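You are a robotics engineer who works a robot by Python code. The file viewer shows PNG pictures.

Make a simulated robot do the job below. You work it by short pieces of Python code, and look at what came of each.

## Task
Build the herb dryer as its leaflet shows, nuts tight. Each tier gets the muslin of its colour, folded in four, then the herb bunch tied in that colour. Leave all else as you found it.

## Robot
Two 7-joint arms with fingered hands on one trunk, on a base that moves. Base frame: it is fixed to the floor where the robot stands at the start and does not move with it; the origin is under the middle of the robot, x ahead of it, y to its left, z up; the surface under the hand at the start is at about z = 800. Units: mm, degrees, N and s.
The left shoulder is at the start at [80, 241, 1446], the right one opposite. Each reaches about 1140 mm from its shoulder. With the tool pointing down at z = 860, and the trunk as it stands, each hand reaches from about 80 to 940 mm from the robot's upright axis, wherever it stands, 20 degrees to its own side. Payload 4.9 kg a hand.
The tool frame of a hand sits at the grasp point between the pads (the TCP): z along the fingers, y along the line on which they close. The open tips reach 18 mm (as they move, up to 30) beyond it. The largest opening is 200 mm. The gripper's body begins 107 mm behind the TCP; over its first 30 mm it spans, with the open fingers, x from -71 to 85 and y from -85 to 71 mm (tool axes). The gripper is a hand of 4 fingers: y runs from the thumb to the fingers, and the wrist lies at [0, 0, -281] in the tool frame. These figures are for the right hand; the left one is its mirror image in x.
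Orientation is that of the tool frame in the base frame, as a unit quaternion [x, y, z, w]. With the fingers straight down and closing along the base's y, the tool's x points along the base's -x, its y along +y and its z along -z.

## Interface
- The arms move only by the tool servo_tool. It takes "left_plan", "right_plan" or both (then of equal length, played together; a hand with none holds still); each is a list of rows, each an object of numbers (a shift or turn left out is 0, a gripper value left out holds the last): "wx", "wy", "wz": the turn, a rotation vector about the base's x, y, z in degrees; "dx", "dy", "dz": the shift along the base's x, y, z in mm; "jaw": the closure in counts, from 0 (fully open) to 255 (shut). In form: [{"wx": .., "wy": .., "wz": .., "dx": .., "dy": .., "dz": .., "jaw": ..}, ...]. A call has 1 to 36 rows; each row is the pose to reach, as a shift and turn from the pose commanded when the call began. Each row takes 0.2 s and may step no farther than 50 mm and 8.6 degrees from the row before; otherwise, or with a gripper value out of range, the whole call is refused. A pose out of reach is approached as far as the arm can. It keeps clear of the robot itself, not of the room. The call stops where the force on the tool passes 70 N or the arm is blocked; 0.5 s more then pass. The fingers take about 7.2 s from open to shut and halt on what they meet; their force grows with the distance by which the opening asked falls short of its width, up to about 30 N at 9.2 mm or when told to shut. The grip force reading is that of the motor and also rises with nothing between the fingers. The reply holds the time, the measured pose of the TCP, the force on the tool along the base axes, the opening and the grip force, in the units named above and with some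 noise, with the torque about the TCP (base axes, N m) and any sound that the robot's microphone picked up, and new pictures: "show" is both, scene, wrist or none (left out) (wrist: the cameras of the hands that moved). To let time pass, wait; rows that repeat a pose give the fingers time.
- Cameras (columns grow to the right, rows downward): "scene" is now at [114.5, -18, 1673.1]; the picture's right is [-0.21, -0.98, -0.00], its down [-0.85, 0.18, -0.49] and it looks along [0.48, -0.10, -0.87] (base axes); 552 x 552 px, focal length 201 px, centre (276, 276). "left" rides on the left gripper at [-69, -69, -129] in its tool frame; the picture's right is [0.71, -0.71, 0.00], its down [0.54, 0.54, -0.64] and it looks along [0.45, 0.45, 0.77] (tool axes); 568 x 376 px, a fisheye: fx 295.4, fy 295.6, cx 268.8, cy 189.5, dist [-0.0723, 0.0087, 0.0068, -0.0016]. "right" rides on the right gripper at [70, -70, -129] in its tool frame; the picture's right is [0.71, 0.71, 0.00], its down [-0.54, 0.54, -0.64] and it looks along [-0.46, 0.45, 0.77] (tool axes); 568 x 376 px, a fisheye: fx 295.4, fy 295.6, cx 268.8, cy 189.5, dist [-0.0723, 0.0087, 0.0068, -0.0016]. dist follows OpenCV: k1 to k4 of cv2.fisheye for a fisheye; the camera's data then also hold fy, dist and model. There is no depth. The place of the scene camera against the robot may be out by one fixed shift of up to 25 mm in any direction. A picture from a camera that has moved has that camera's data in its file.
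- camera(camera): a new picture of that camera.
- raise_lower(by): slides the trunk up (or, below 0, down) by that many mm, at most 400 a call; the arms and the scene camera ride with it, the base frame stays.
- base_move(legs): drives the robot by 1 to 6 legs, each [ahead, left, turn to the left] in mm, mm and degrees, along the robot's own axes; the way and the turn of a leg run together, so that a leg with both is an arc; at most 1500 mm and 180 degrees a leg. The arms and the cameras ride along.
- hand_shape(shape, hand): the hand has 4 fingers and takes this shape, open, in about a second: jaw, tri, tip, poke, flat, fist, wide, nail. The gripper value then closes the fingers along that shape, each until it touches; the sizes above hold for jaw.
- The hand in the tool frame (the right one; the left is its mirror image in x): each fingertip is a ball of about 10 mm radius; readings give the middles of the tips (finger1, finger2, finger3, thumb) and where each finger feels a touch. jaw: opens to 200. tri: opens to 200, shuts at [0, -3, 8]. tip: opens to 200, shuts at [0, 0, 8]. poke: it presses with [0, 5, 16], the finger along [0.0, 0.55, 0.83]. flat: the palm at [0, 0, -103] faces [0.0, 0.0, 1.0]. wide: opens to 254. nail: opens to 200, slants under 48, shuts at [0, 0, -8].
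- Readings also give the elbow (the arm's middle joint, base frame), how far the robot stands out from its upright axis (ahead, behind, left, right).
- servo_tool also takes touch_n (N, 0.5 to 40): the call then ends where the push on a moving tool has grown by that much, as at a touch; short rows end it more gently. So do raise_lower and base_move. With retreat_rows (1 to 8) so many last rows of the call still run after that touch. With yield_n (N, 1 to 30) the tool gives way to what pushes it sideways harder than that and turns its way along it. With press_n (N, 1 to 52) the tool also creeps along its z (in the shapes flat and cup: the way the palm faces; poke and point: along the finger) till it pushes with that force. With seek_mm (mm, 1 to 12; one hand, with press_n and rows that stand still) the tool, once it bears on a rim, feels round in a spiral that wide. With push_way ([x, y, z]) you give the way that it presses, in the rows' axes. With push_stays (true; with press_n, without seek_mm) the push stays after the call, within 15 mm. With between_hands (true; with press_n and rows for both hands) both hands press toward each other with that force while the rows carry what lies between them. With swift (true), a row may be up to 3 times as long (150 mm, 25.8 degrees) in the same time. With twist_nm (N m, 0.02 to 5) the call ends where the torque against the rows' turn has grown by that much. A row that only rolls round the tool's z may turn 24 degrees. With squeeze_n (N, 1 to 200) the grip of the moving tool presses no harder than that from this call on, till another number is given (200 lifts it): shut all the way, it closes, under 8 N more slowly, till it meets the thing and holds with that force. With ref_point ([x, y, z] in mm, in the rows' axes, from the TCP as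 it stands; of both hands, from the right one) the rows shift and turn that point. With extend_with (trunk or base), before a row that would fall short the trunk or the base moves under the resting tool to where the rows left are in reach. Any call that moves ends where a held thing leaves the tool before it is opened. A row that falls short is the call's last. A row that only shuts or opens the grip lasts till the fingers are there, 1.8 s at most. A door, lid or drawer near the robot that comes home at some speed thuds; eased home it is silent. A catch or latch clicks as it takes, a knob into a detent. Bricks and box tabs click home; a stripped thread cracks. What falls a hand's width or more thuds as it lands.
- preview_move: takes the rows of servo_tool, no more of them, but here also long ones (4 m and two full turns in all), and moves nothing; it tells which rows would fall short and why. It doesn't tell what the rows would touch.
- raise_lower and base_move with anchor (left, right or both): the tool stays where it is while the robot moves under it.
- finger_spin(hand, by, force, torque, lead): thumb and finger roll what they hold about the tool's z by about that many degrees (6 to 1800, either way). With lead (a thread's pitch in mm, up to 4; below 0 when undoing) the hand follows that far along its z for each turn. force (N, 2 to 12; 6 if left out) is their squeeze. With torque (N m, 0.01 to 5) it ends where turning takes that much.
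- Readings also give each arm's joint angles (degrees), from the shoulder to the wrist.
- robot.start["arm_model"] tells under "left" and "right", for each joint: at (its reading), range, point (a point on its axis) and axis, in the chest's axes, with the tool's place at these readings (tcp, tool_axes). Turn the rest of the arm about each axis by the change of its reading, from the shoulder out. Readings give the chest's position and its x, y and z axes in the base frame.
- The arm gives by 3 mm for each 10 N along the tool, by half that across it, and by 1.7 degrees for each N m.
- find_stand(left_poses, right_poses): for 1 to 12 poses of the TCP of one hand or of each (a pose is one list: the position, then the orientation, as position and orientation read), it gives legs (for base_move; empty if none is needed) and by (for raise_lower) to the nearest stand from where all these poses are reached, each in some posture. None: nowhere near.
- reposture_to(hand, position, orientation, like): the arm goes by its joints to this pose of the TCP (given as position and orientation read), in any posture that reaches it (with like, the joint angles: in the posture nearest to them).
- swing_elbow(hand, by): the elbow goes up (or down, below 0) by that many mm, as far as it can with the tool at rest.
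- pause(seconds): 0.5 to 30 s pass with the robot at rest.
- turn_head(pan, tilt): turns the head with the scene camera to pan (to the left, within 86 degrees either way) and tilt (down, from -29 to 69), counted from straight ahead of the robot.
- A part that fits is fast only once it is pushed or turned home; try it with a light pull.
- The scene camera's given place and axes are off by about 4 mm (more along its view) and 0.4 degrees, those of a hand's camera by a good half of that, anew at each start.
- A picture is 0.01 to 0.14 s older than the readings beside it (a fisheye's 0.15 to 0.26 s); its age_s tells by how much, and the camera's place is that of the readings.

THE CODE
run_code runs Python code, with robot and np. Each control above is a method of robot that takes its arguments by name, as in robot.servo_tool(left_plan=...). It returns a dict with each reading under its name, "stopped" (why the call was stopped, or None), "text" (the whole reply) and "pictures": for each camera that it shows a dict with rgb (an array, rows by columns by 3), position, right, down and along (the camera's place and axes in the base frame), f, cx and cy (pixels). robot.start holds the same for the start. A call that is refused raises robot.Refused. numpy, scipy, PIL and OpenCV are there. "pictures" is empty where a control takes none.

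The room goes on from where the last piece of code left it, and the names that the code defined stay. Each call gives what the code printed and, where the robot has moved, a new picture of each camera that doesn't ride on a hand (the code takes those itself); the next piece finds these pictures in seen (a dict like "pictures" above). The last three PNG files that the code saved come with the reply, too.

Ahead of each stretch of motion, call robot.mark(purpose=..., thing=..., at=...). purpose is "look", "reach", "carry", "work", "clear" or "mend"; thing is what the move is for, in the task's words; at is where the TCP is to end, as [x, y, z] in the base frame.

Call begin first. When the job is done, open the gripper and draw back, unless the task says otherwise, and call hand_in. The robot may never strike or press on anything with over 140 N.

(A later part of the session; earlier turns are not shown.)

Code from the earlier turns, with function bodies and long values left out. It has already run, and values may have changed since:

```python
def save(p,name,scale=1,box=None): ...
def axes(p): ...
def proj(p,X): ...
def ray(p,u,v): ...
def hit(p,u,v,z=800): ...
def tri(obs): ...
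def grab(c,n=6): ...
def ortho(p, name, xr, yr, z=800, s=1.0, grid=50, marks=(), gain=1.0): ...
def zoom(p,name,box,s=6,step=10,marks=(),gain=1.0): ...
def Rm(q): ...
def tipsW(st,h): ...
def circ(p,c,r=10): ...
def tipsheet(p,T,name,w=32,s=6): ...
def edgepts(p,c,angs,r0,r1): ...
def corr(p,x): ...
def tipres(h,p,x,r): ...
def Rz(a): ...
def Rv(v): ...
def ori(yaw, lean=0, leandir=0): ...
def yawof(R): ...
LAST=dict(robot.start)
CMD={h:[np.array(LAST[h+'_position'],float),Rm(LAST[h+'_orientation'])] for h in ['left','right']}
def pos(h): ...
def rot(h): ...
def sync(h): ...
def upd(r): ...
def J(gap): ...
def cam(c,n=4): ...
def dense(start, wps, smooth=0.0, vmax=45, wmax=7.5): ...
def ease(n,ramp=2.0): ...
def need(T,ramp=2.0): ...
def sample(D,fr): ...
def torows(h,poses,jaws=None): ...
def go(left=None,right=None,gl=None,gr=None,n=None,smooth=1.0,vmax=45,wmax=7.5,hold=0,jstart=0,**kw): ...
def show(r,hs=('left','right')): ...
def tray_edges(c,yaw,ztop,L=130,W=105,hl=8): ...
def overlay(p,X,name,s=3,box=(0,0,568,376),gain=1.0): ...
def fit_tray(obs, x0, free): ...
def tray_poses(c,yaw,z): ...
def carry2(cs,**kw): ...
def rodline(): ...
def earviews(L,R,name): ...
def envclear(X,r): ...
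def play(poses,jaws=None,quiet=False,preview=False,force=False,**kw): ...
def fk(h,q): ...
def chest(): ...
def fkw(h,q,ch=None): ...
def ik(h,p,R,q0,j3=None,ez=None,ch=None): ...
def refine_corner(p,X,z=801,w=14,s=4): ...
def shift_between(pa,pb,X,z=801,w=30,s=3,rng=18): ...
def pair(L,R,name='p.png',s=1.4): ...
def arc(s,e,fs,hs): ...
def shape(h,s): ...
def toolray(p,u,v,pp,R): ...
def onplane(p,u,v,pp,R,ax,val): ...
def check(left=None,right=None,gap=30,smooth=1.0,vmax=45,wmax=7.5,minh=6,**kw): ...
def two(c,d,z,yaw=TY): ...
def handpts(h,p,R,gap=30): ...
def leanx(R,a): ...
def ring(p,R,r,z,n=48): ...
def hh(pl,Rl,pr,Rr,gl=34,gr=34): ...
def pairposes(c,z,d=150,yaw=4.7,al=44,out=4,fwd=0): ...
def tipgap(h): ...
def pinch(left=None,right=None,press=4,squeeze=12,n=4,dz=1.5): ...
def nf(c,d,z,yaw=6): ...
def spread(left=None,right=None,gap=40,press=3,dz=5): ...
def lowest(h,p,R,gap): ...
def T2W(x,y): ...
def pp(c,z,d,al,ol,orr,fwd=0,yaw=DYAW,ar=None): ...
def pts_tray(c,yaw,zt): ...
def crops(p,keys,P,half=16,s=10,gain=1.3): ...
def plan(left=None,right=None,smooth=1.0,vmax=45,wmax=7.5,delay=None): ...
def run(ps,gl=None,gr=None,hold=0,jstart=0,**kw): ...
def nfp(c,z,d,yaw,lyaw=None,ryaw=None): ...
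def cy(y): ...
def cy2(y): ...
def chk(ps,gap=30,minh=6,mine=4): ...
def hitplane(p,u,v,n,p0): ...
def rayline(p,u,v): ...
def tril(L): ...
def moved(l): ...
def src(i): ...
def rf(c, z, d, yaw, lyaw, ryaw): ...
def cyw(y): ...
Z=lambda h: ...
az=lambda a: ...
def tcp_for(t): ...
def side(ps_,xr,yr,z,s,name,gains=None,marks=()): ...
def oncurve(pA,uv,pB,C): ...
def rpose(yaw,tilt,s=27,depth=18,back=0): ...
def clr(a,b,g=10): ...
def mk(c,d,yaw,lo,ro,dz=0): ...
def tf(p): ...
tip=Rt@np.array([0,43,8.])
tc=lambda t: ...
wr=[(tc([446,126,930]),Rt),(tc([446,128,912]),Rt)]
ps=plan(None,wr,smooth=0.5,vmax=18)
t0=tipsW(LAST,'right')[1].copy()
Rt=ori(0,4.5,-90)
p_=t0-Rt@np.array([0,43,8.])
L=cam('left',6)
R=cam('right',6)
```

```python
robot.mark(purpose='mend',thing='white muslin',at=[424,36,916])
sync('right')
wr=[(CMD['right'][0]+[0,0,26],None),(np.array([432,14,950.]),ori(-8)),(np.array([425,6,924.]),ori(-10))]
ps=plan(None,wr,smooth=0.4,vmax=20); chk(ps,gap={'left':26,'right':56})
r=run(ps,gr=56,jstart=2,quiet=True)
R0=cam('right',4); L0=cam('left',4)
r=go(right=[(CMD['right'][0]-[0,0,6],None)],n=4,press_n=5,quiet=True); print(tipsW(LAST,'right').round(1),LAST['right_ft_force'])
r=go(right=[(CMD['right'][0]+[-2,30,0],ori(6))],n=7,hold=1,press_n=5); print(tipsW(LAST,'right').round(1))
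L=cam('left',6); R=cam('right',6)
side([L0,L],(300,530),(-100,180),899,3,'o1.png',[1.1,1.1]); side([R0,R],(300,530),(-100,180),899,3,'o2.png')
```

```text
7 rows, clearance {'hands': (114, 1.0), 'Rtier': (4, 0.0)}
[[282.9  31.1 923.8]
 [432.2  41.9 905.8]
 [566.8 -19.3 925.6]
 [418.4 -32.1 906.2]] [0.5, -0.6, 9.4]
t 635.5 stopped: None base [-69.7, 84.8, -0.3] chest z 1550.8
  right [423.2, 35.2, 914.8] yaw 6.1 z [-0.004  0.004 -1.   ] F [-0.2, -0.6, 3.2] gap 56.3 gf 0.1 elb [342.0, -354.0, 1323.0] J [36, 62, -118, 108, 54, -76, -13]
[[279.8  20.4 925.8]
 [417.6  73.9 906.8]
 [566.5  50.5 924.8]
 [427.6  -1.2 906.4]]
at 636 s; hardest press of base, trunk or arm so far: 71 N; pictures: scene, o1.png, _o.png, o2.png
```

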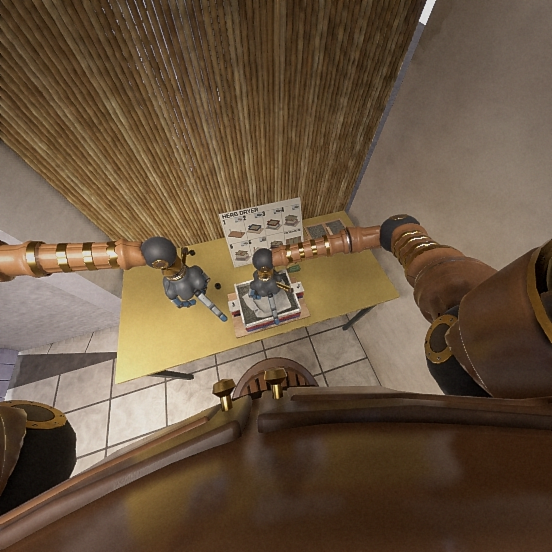

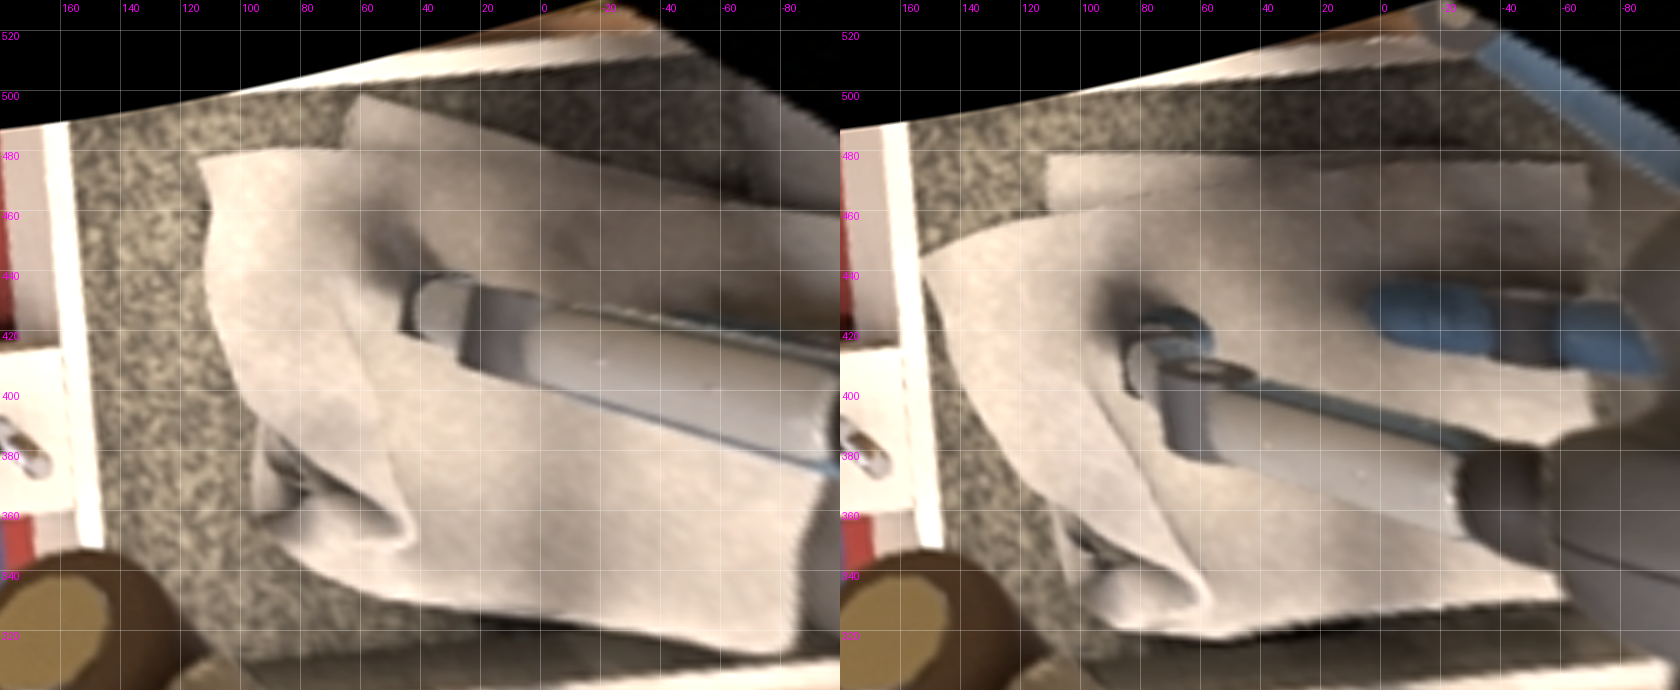

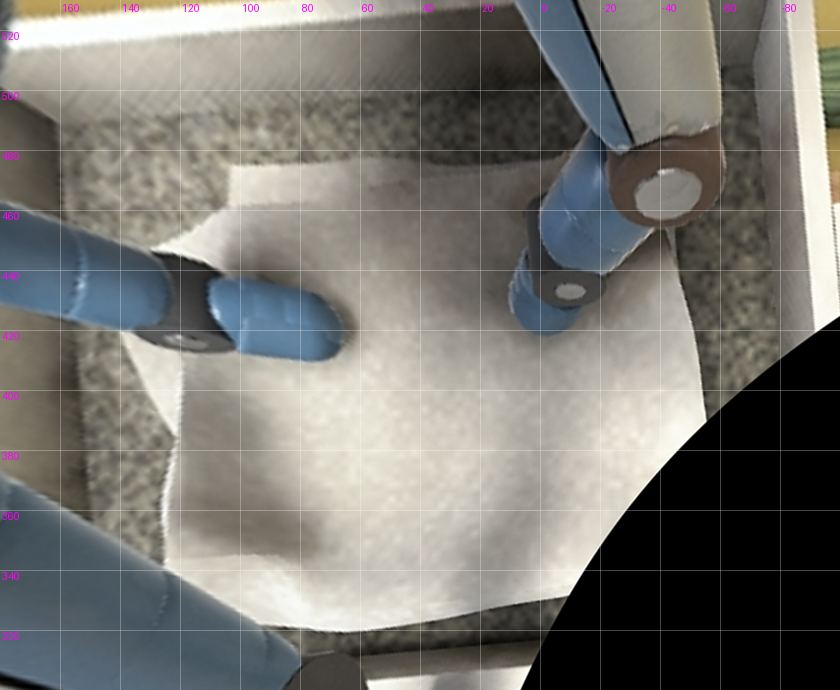

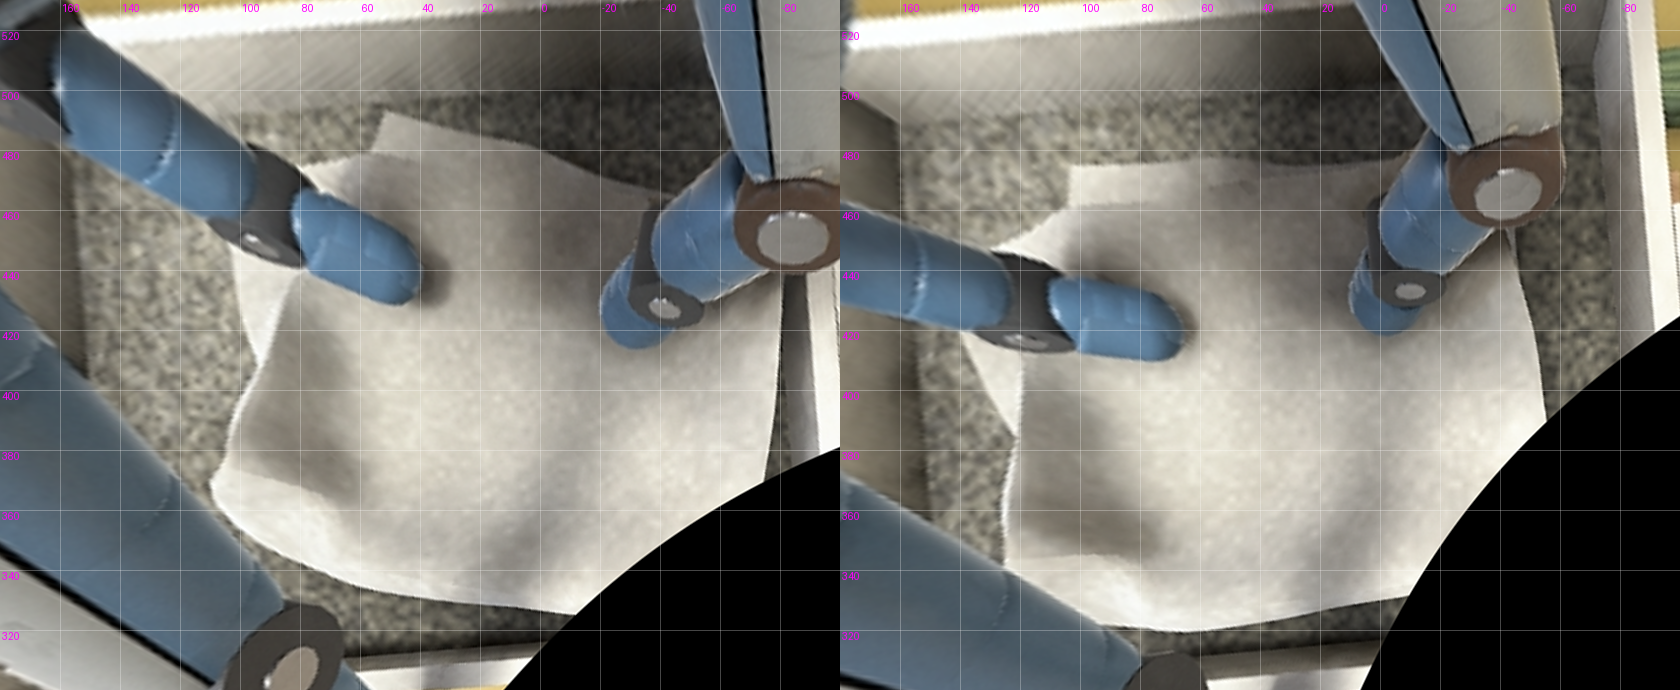

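```python
sync('right')
Rt=ori(20,5,200); u_=az(110)
cm=np.array([444,107,906.]); p_=cm-8*Rt[:,2]
pe=p_-19*u_
print(clr((pos('left'),rot('left')),(p_,Rt),45),clr((pos('left'),rot('left')),(p_-10*u_,Rt),25),clr((pos('left'),rot('left')),(pe,Rt),10))
robot.mark(purpose='mend',thing='white muslin',at=pe.round().tolist())
wl=[((400,360,1070),ori(40))]
wr=[(CMD['right'][0]+[0,0,30],None),(p_+[-4,-18,48],ori(17,4,200)),(p_+[0,0,24],Rt),(p_+[0,0,6],Rt)]
ps=plan(wl,wr,smooth=0.45,vmax=22); chk(ps,gap={'left':26,'right':50})
r=run(ps,gr=45,jstart=2,quiet=True)
L0=cam('left',4); R0=cam('right',4)
print(tipsW(LAST,'right').round(1))
side([L0,R0],(300,530),(-100,180),897,3,'o1.png',[1.1,1.0],marks=[tuple(t) for t in tipsW(LAST,'right')[[1,3]]])
```

```text
(np.float64(76.58441649216977), np.float64(-2.587270718569206)) (np.float64(86.52283994503503), np.float64(11.744127758718527)) (np.float64(95.4734033550657), np.float64(22.41804505493009))
8 rows, clearance {'hands': (132, 7.3), 'Rrodl': (25, 8.0), 'Rtier': (-1, 8.0)}
Traceback (most recent call last):
  File "code228", line 9, in <module>
    ps=plan(wl,wr,smooth=0.45,vmax=22); chk(ps,gap={'left':26,'right':50})
                                        ~~~^^^^^^^^^^^^^^^^^^^^^^^^^^^^^^^
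  File "code148", line 6, in chk
    if bad: raise RuntimeError('too close to the room: %s'%bad)
            ^^^^^^^^^^^^^^^^^^^^^^^^^^^^^^^^^^^^^^^^^^^^^^^^^^^
RuntimeError: too close to the room: {'Rtier': (-1, 8.0)}
at 636 s; hardest press of base, trunk or arm so far: 71 N; pictures: none, as the robot has not moved
```

```python
for cy_,ln,g in ((99,5,42),(99,8,42),(96,8,40),(101,8,42)):
    Rt=ori(20,ln,200); p_=np.array([444.5,cy_,906.])-8*Rt[:,2]
    X,rr=handpts('right',p_,Rt,g); cl=[envclear(X[i:i+1],rr[i:i+1])['tier'] for i in range(len(X))]; i=int(np.argmin(cl))
    print(cy_,ln,g,round(cl[i],1),X[i].round())
```

```text
99 5 42 5.1 [430. 144. 930.]
99 8 42 4.7 [431. 145. 930.]
96 8 40 8.2 [432. 141. 930.]
101 8 42 2.9 [431. 147. 930.]
at 636 s; hardest press of base, trunk or arm so far: 71 N; pictures: none, as the robot has not moved
```

```python
Rt=ori(20,6,200); p_=np.array([444.5,99,906.])-8*Rt[:,2]; pe=p_-19*u_
robot.mark(purpose='mend',thing='white muslin',at=pe.round().tolist())
wl=[((400,360,1070),ori(40))]
wr=[(CMD['right'][0]+[0,0,30],None),(p_+[-4,-18,48],ori(17,5,200)),(p_+[0,-1,24],Rt),(p_+[0,0,6],Rt)]
ps=plan(None,wr,smooth=0.45,vmax=22); chk(ps,gap={'left':26,'right':42})
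r=run(ps,gr=42,jstart=1,quiet=True)
r=go(right=[(CMD['right'][0]-[0,0,4],None)],n=4,press_n=5,quiet=True)
L0=cam('left',4); R0=cam('right',4)
print(tipsW(LAST,'right').round(1),LAST['right_ft_force'])
side([L0,R0],(300,530),(-100,180),897,3,'o1.png',[1.1,1.0],marks=[tuple(t) for t in tipsW(LAST,'right')[[1,3]]])
```

```text
8 rows, clearance {'hands': (82, 8.0), 'Rrodl': (32, 8.0), 'Rtier': (8, 8.0)}
[[311.   52.  940.3]
 [432.1 127.9 905.9]
 [580.7 150.6 909.8]
 [454.1  73.4 905.8]] [-1.0, 0.5, 9.0]
at 639 s; hardest press of base, trunk or arm so far: 71 N; pictures: scene, _o.png, o1.png
```

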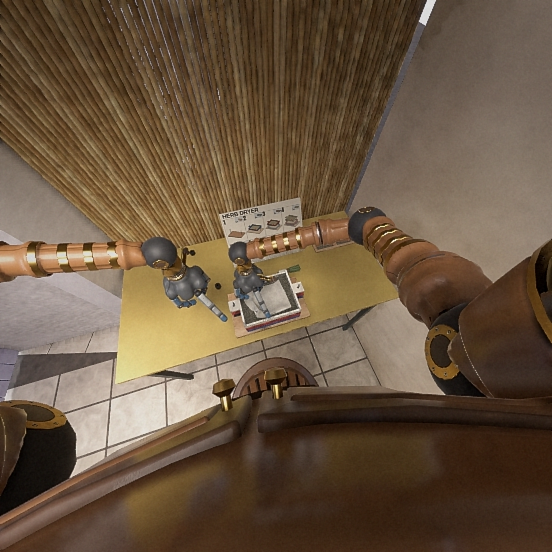

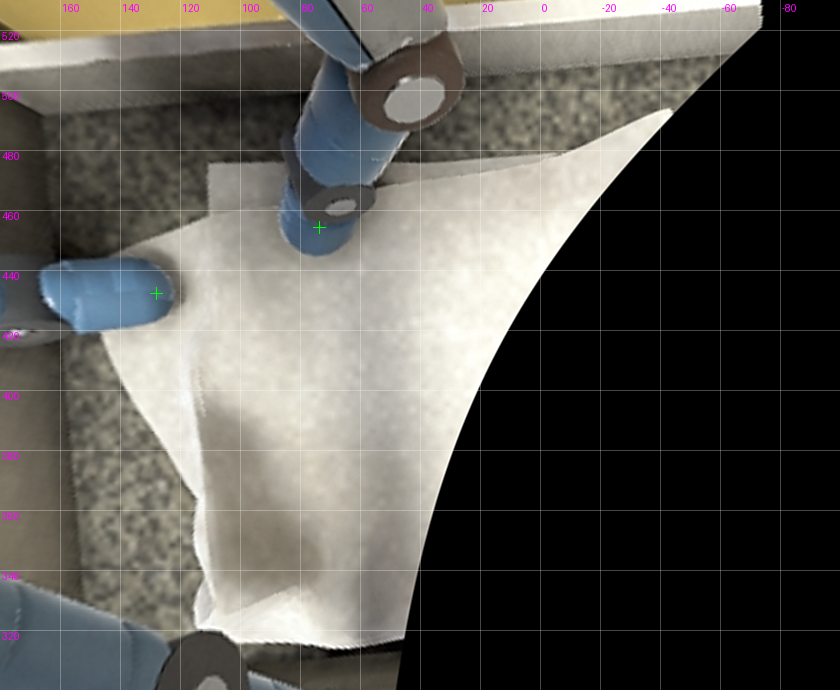

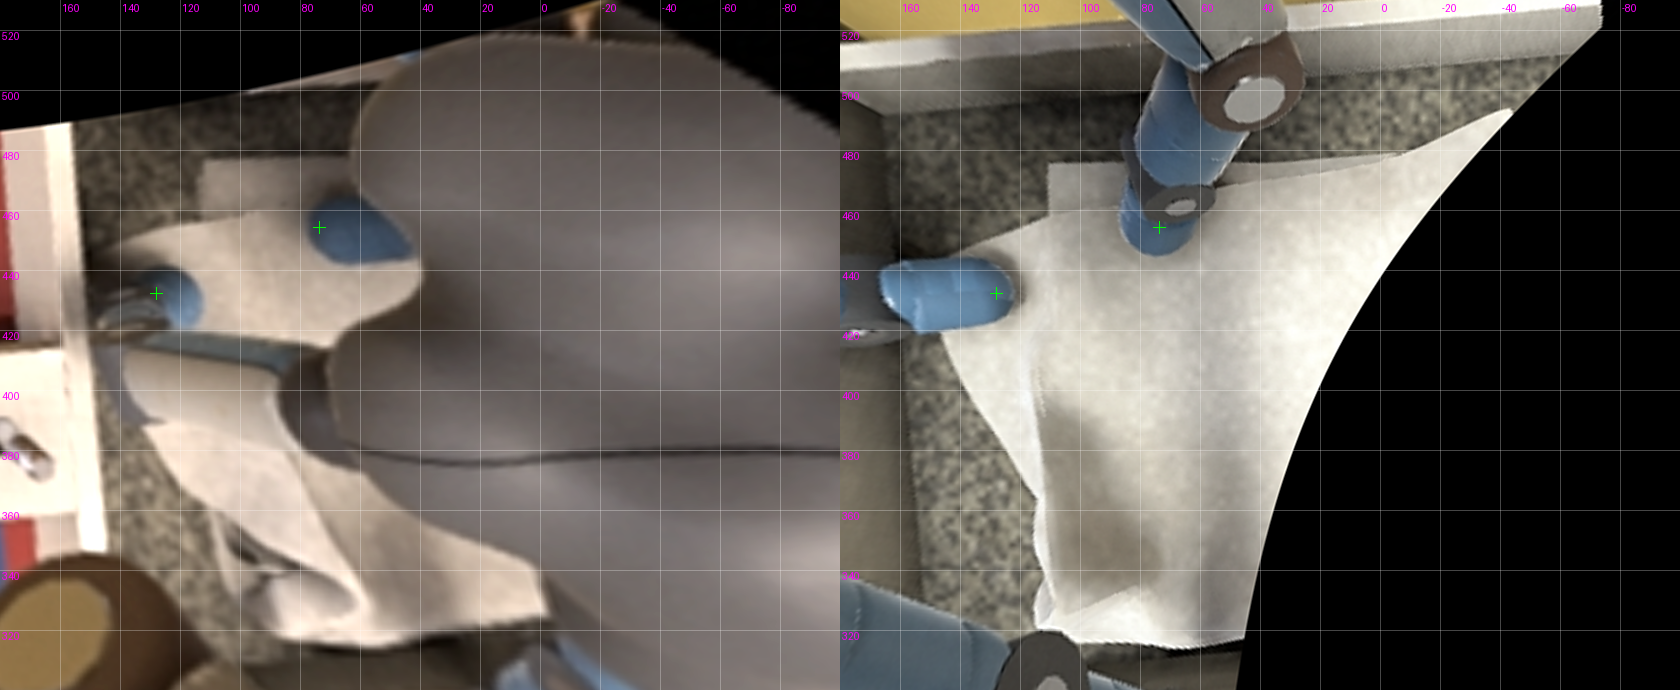

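```python
sync('right'); p0=CMD['right'][0].copy(); R_=CMD['right'][1]
n=8; poses={'right':[(p0-18*u_*(i+1)/n,R_) for i in range(n)]+[(p0-18*u_,R_)]}
jaws={'right':[J(42-(42-3)*(i+1)/n) for i in range(n)]+[J(3)]}
r=play(poses,jaws,press_n=5,squeeze_n=12)
print(tipsW(LAST,'right').round(1),tipgap('right'))
L=cam('left',5); R=cam('right',5)
side([L,R],(300,530),(-100,180),897,3,'o1.png',[1.1,1.0]); pair(L,R,'p.png',1.6)
```

```text
t 641.4 stopped: None base [-69.7, 84.8, -0.3] chest z 1551.8
  right [450.5, 83.1, 908.9] yaw 20.2 z [-0.1   -0.04  -0.994] F [-0.4, 2.0, 7.9] gap 21.6 gf 11.7 elb [378.0, -286.0, 1331.0] J [25, 62, -113, 96, 64, -76, -31]
[[334.4  41.  919.2]
 [447.4  92.6 906.7]
 [566.2 125.1 892.3]
 [454.3  72.8 906.4]] 21.0
at 641 s; hardest press of base, trunk or arm so far: 71 N; pictures: scene, _o.png, o1.png, p.png
```

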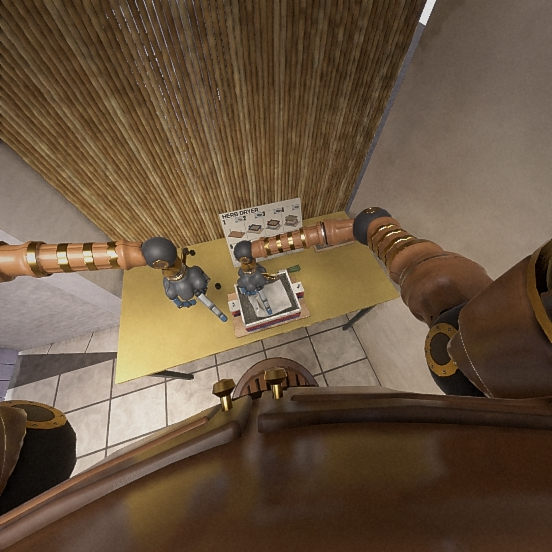

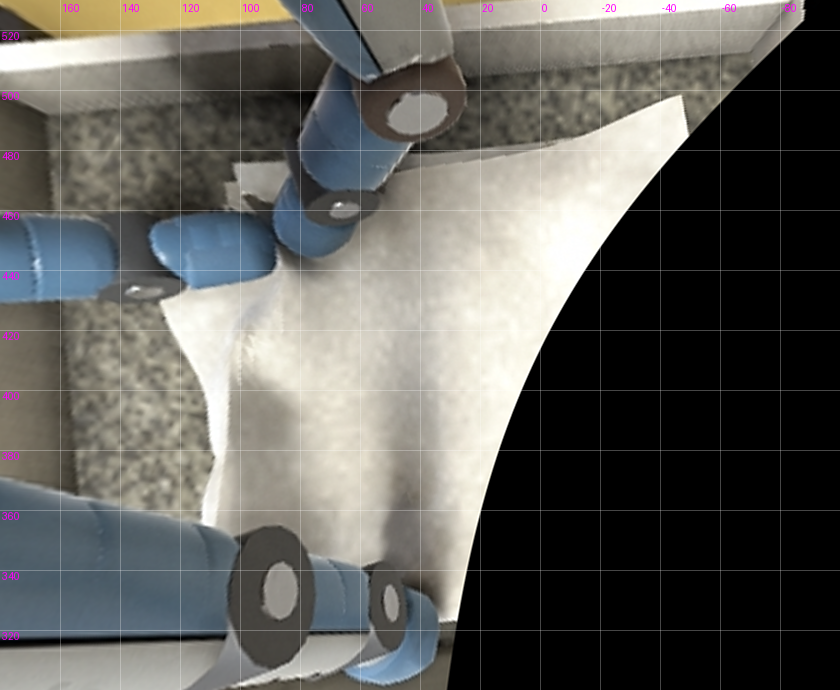

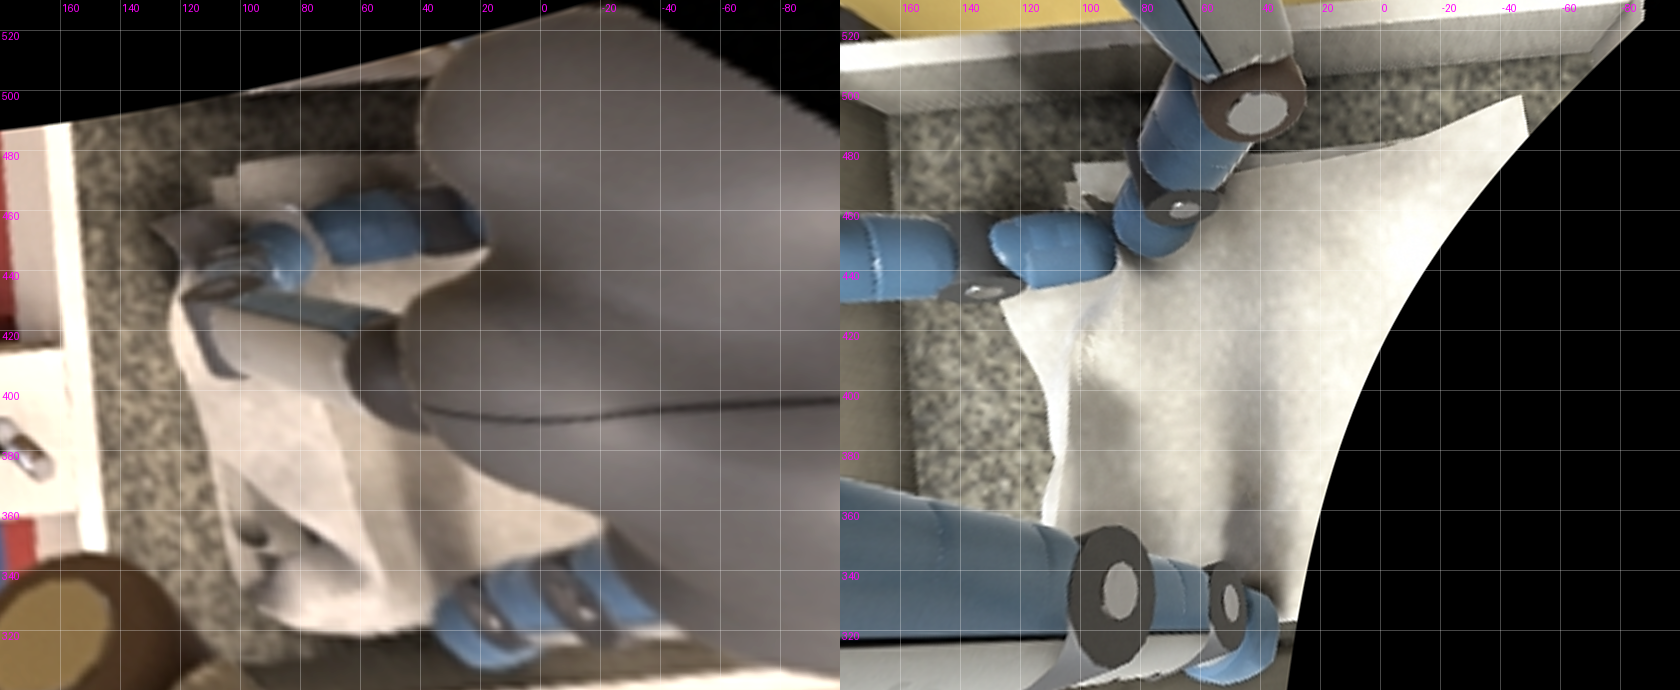

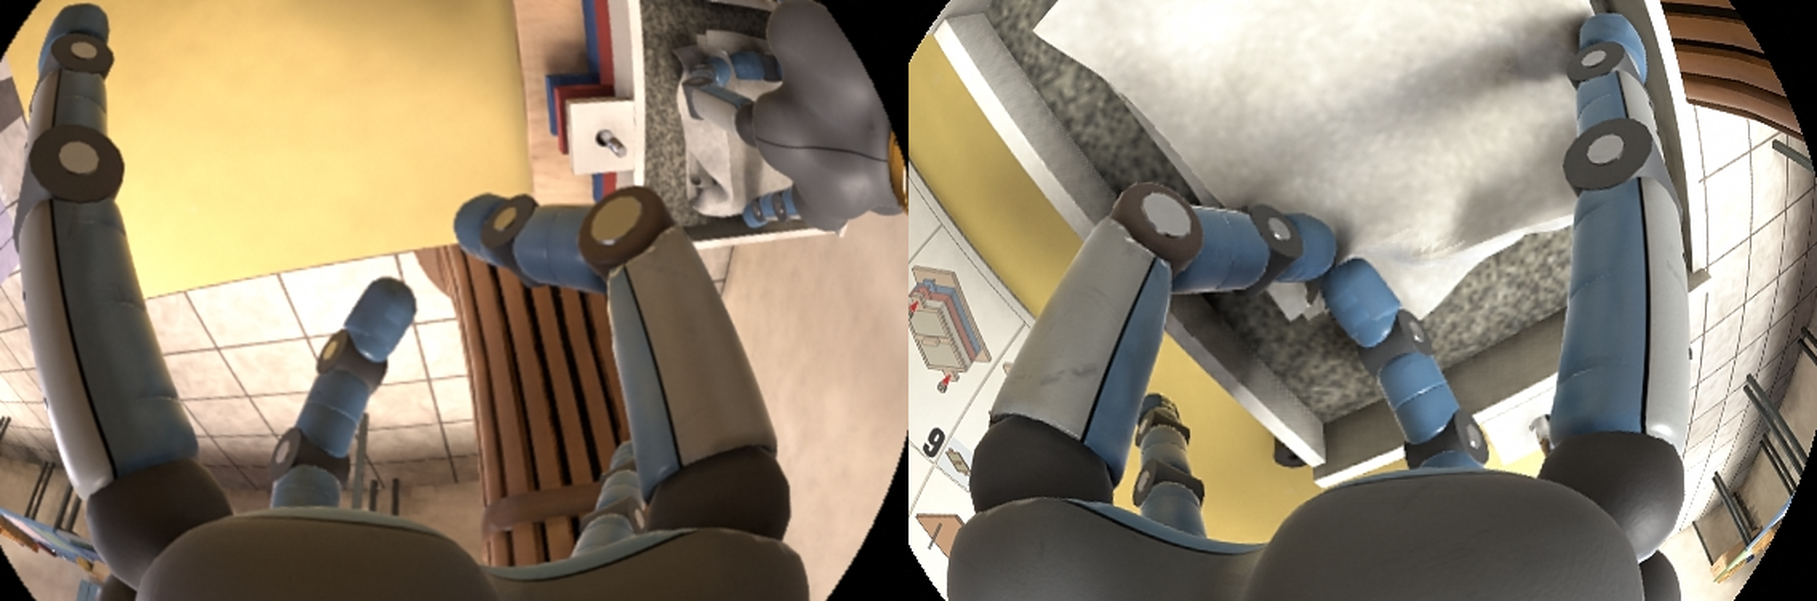

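```python
sync('right'); p0=CMD['right'][0].copy()
robot.mark(purpose='clear',thing='white muslin',at=[455,70,990])
r=go(right=[(p0+[0,0,11],None)],n=3,quiet=True)
r=go(right=[(p0+[1,-3,15],None)],gr=20,n=3,hold=1,quiet=True)
print(tipgap('right'))
robot.mark(purpose='reach',thing='white herb bunch',at=[592,-100,960])
wr=[(p0+[1,-3,50],None),(np.array([500,0,1010.]),ori(50)),(np.array([590,-100,1000.]),ori(85,6,180))]
ps=plan(None,wr,smooth=0.7,vmax=40); chk(ps,gap={'left':26,'right':42})
r=run(ps,gr=42,jstart=3,hold=1)
L=cam('left',5); R=cam('right',6); S=cam('scene',8); pair(L,R,'p.png',1.6)
side([L,S],(300,530),(-100,180),899,3,'o1.png',[1.1,1.0])
ortho(R,'o2.png',(500,680),(-220,-10),812,4,10)
```

```text
40.1
12 rows, clearance {'hands': (100, 1.0), 'Rtier': (26, 0.0)}
t 646.7 stopped: None base [-69.7, 84.7, -0.3] chest z 1551.6
  right [590.5, -101.0, 997.8] yaw 84.7 z [-0.109  0.006 -0.994] F [0.7, -0.3, -0.2] gap 42.6 gf 0.0 elb [373.9, -396.0, 1448.0] J [38, 79, -113, 90, 83, -70, -120]
at 647 s; hardest press of base, trunk or arm so far: 71 N; pictures: scene, _o.png, o1.png, o2.png
```

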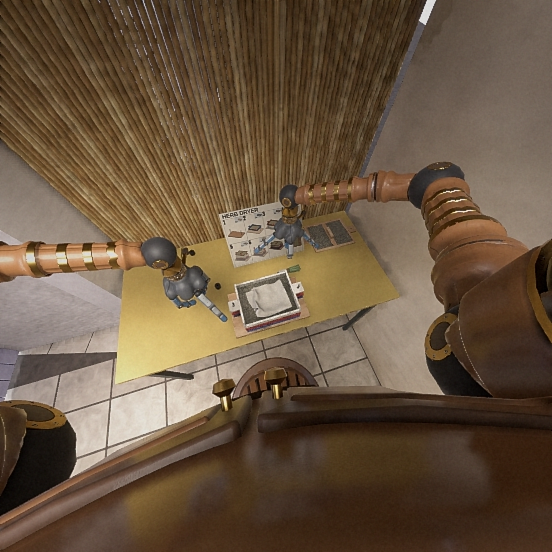

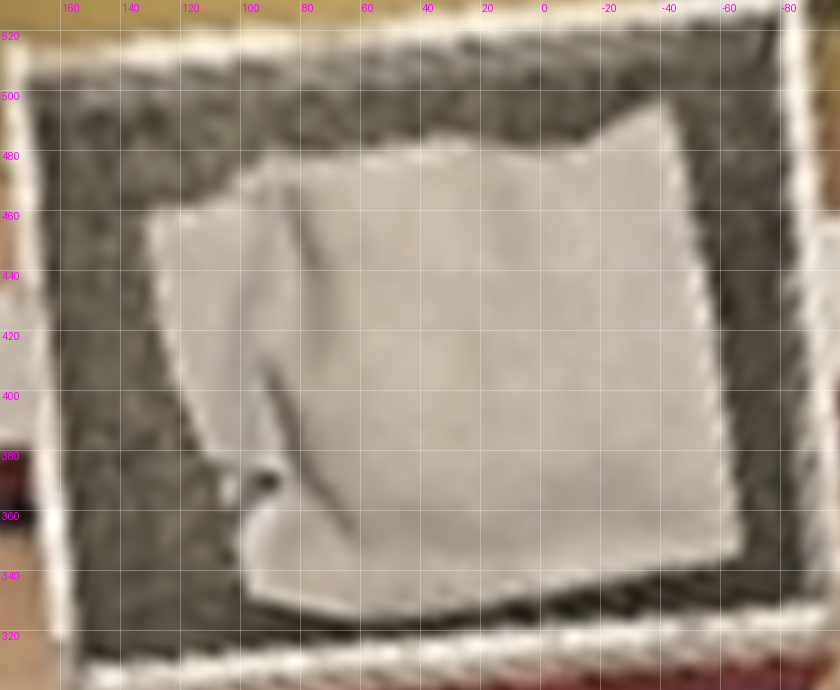

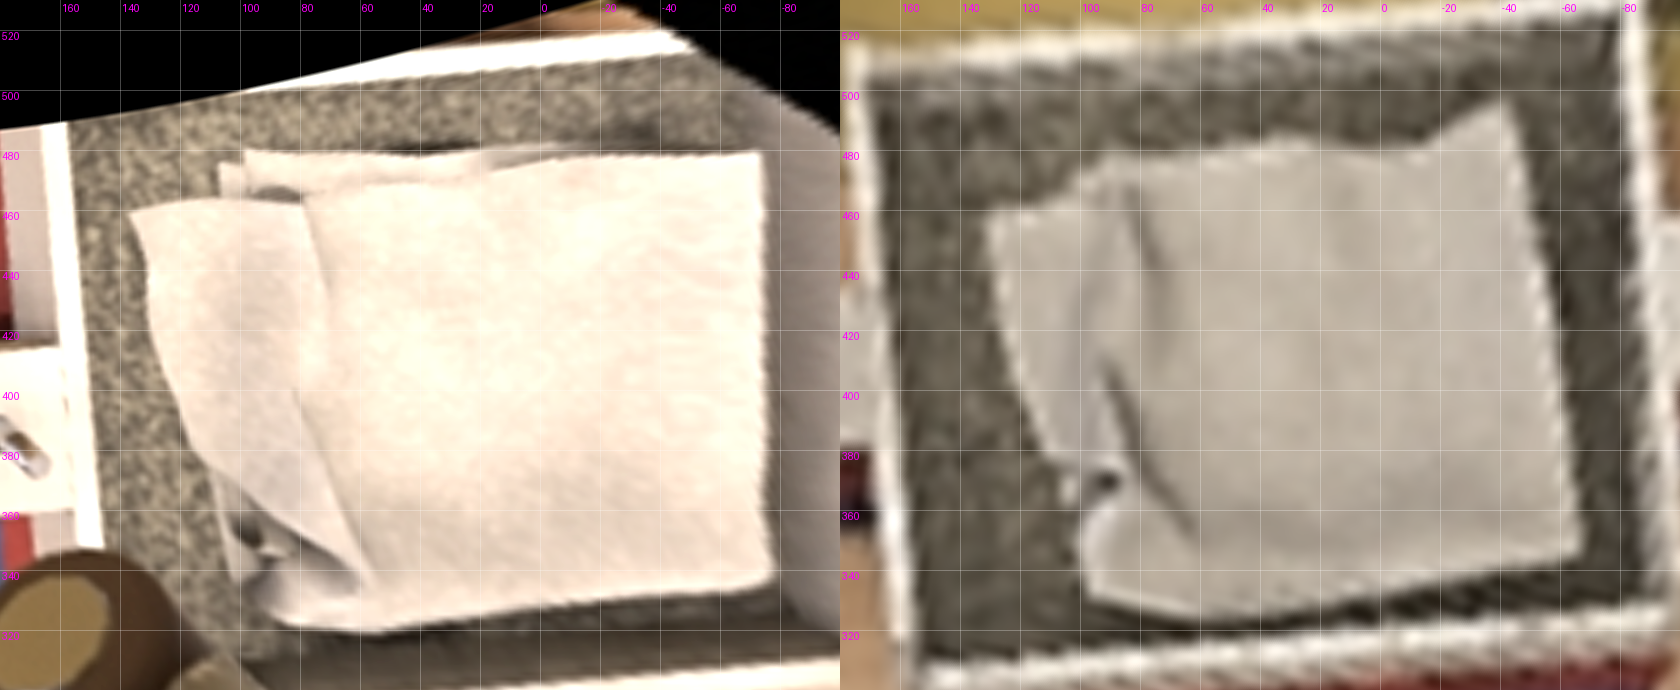

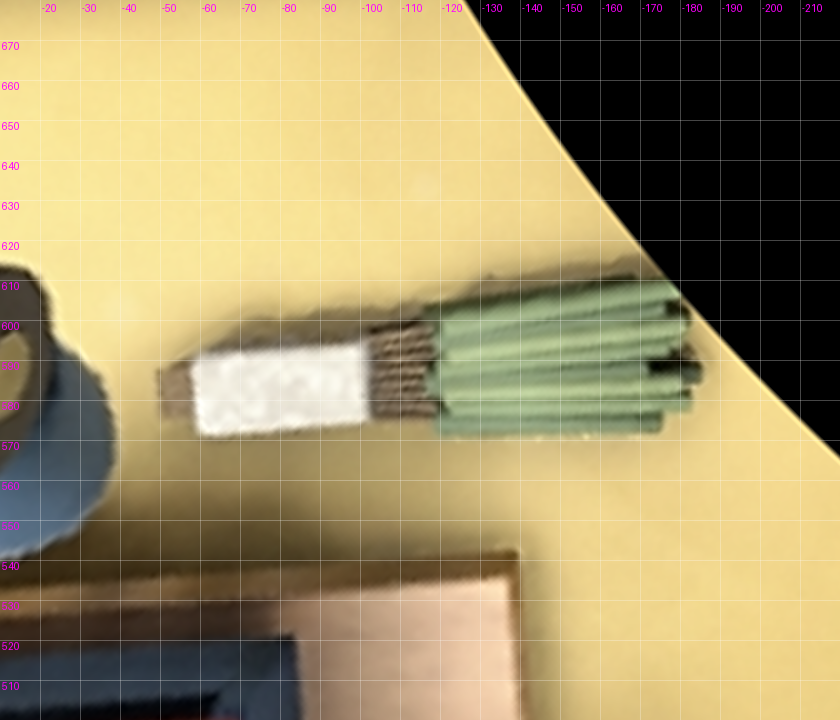

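```python
for yaw,ln,g in ((94.5,0,40),(94.5,5,36),(100,4,36),(100,0,36),(104,3,36)):
    Rh=ori(yaw,ln,184); p_=np.array([585.5,-93,821.])
    out=[]
    for dz in (0,30,60,90):
        X,rr=handpts('right',p_+[0,0,dz],Rh,g); d=envclear(X,rr); out.append({k:round(v) for k,v in d.items() if v<25})
    print(yaw,ln,g,round(lowest('right',p_,Rh,g),1),out)
```

```text
94.5 0 40 802.5 [{'tier': 2, 'board': 5}, {'tier': 3, 'board': 24}, {'tier': 5}, {'tier': 11}]
94.5 5 36 800.1 [{'tier': 5, 'board': 8}, {'tier': 5}, {'tier': 7}, {'tier': 13}]
100 4 36 800.6 [{'tier': 9, 'board': 8}, {'tier': 10}, {'tier': 11}, {'tier': 16}]
100 0 36 802.5 [{'tier': 6, 'board': 6}, {'tier': 8, 'board': 25}, {'tier': 10}, {'tier': 15}]
104 3 36 801.1 [{'tier': 12, 'board': 8}, {'tier': 13}, {'tier': 15}, {'tier': 18}]
at 647 s; hardest press of base, trunk or arm so far: 71 N; pictures: none, as the robot has not moved
```

```python
Rh=ori(99,4,184); ph=np.array([586,-92.5,821.5])
robot.mark(purpose='reach',thing='white herb bunch',at=ph.tolist())
ps=plan(None,[(ph+[4,-3,110],ori(96,4,184)),(ph+[1,0,45],Rh)],smooth=0.6,vmax=36); chk(ps,gap={'left':26,'right':37})
r=run(ps,gr=37,hold=1)
R2=cam('right',6)
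tp=[tuple(ph+Rh@np.array([0,s*28.5,8.])) for s in (1,-1)]
ortho(R2,'o2.png',(520,660),(-190,-20),815,5,10,marks=tp)
# corners of the tie's top in both views
print(R['position'],R2['position'])
zoom(R2,'z1.png',(180,20,380,200),5,10)
```

```text
6 rows, clearance {'hands': (268, 0.3), 'Rtier': (9, 5.7)}
t 648.5 stopped: None base [-69.7, 84.7, -0.3] chest z 1551.2
  right [586.7, -93.3, 864.0] yaw 98.9 z [-0.072 -0.004 -0.997] F [0.9, 0.3, -1.3] gap 37.2 gf 0.1 elb [372.0, -353.0, 1374.0] J [33, 69, -120, 78, 76, -61, -136]
[ 662.23607289 -176.71799442 1118.70861349] [ 670.2293525  -151.28024716  986.91367098]
at 648 s; hardest press of base, trunk or arm so far: 71 N; pictures: scene, o2.png, z1.png
```

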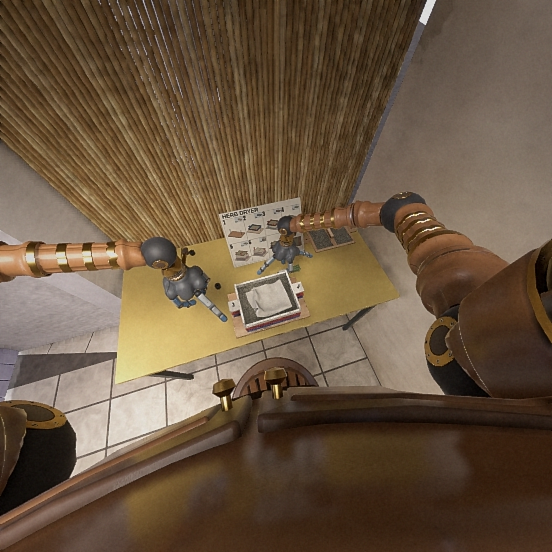

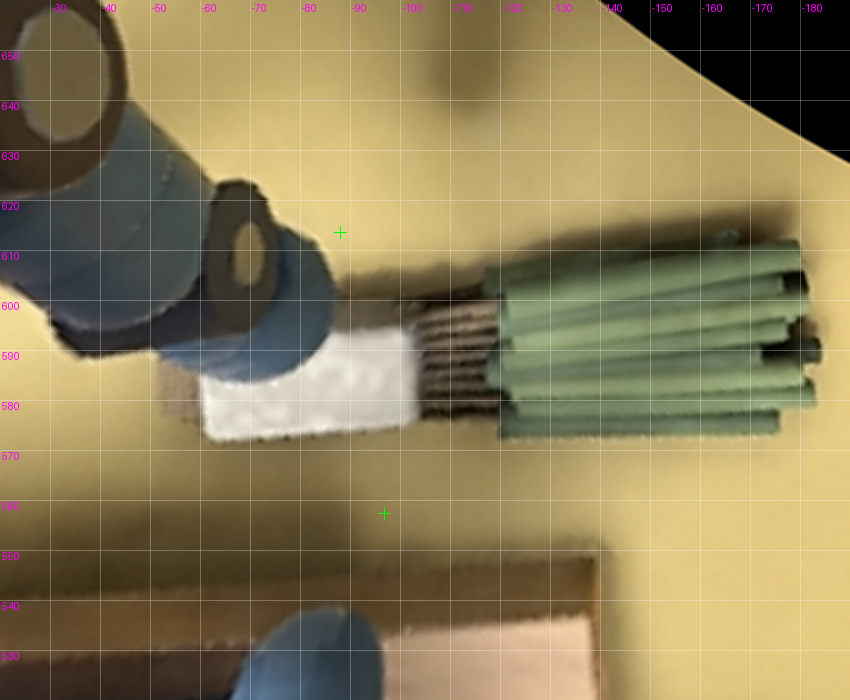

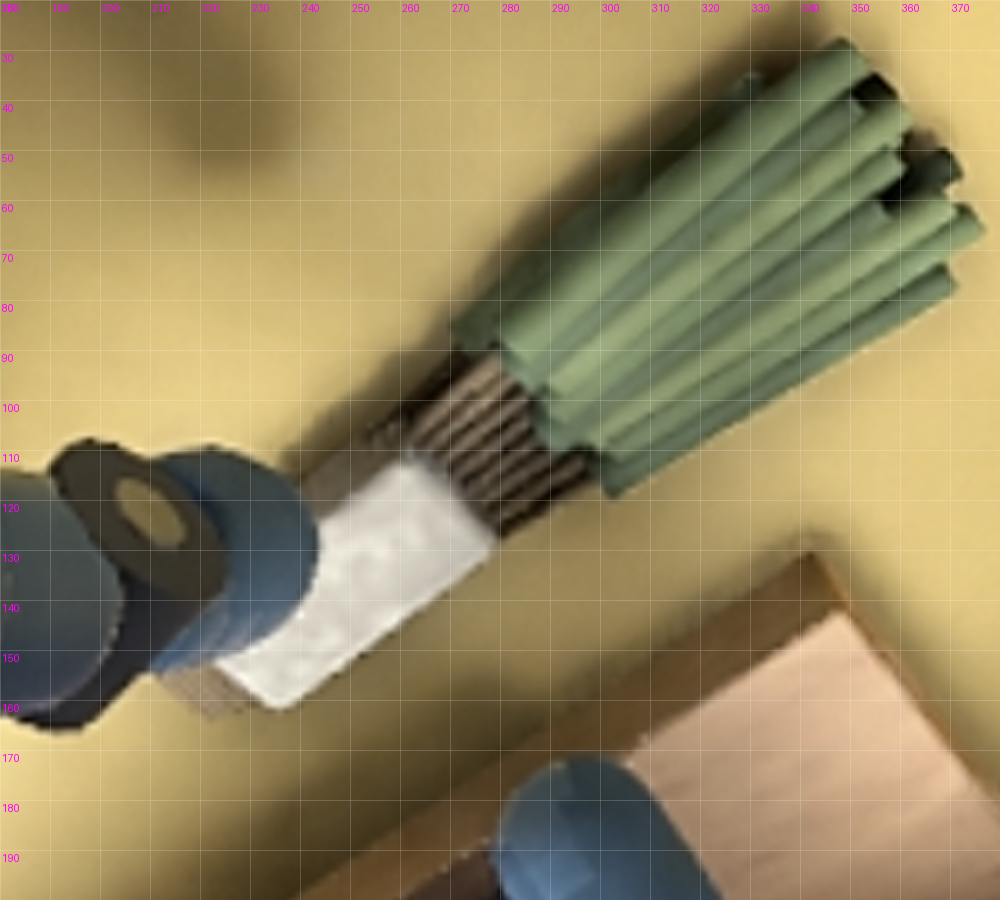

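```python
ps=plan(None,[(np.array([584.6,-92,823.5]),Rh)],vmax=22); chk(ps,gap={'left':26,'right':37})
r=run(ps,quiet=True); print(pos('right'),tipsW(LAST,'right').round(1),LAST['right_ft_force'])
robot.mark(purpose='work',thing='white herb bunch',at=[585,-92,821])
r=go(right=[(CMD['right'][0],None)],gr=11,n=2,hold=2,squeeze_n=6)
print(tipgap('right'),tipsW(LAST,'right').round(1))
R2=cam('right',4); save(R2,'r.png',2)
```

```text
2 rows, clearance {'hands': (304, 0.0), 'Rtier': (7, 2.0), 'Rboard': (8, 2.0), 'Rtable': (3, 2.0)}
[584.3 -92.8 821.4] [[ 608.  -237.3  832.7]
 [ 556.5  -97.2  814.7]
 [ 562.8   51.7  835.7]
 [ 611.8  -88.1  811.2]] [1.8, 0.0, -1.2]
t 651.0 stopped: None base [-69.7, 84.7, -0.3] chest z 1551.2
  right [584.6, -93.3, 821.4] yaw 98.9 z [-0.069 -0.004 -0.998] F [1.6, 0.1, -1.9] gap 26.3 gf 5.5 elb [365.0, -336.0, 1346.0] J [32, 65, -120, 73, 75, -58, -138]
   > right_touch: [-, [1.0, 12.8, 7.0], -, [-0.5, -14.5, 7.9]]
41.2 [[ 603.2 -214.6  815.7]
 [ 563.8  -96.1  816.3]
 [ 566.5   23.3  817.2]
 [ 604.4  -90.   813.4]]
at 651 s; hardest press of base, trunk or arm so far: 71 N; pictures: scene, r.png
```

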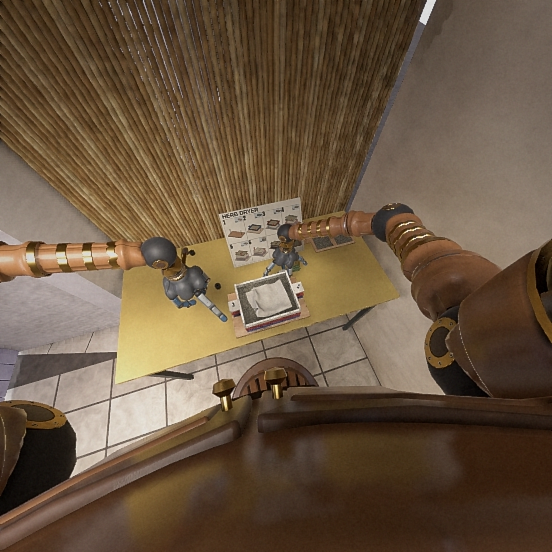

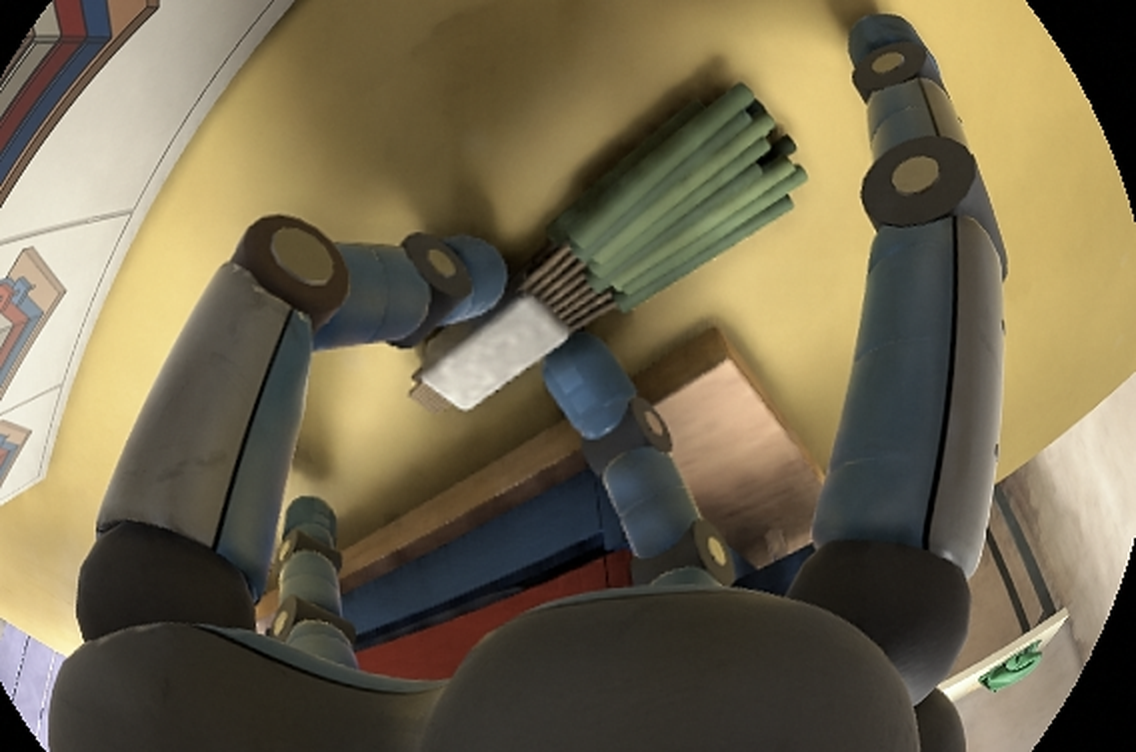

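```python
def handpts2(h,p,R,gap):
    A,r=handpts(h,p,R,10); B,rb=handpts(h,p,R,gap)
    mid=np.array([(s*122,0,4) for s in(1,-1)]+[(s*116,0,-24) for s in(1,-1)]+[(s*135,0,-4) for s in(1,-1)],float)@R.T+p
    return np.vstack([A,B,mid]),np.r_[r,rb,[10.5]*6]
res=[]
for yaw in range(-20,125,8):
    for hx in range(385,430,8):
        for hy in range(-15,40,8):
            ax=az(yaw); g=np.array([hx,hy,0.])+25*ax; g[2]=922
            ends=[np.array([hx,hy,0])+s*68*ax for s in (1,-1)]
            if not all(338<e_[0]<474 and -50<e_[1]<72 for e_ in ends): continue
            X,rr=handpts2('right',g,ori(yaw,4,yaw+85),34); c_=min(envclear(X,rr).values())
            res.append((round(float(c_),1),yaw,hx,hy))
res.sort(reverse=True); print(res[:15])
```

```text
[(7.5, 44, 425, 17), (6.1, 44, 425, 9), (4.2, 36, 417, 25), (3.7, 36, 417, 17), (3.3, 36, 417, 9), (2.8, 36, 417, 1), (2.4, 36, 417, -7), (1.0, 52, 393, 17), (0.3, 44, 425, 1), (0.0, 36, 409, 25), (-0.1, 36, 409, 17), (-0.2, 36, 409, 9), (-0.3, 36, 409, 1), (-0.3, 36, 409, -7), (-0.4, 52, 393, 9)]
at 651 s; hardest press of base, trunk or arm so far: 71 N; pictures: none, as the robot has not moved
```

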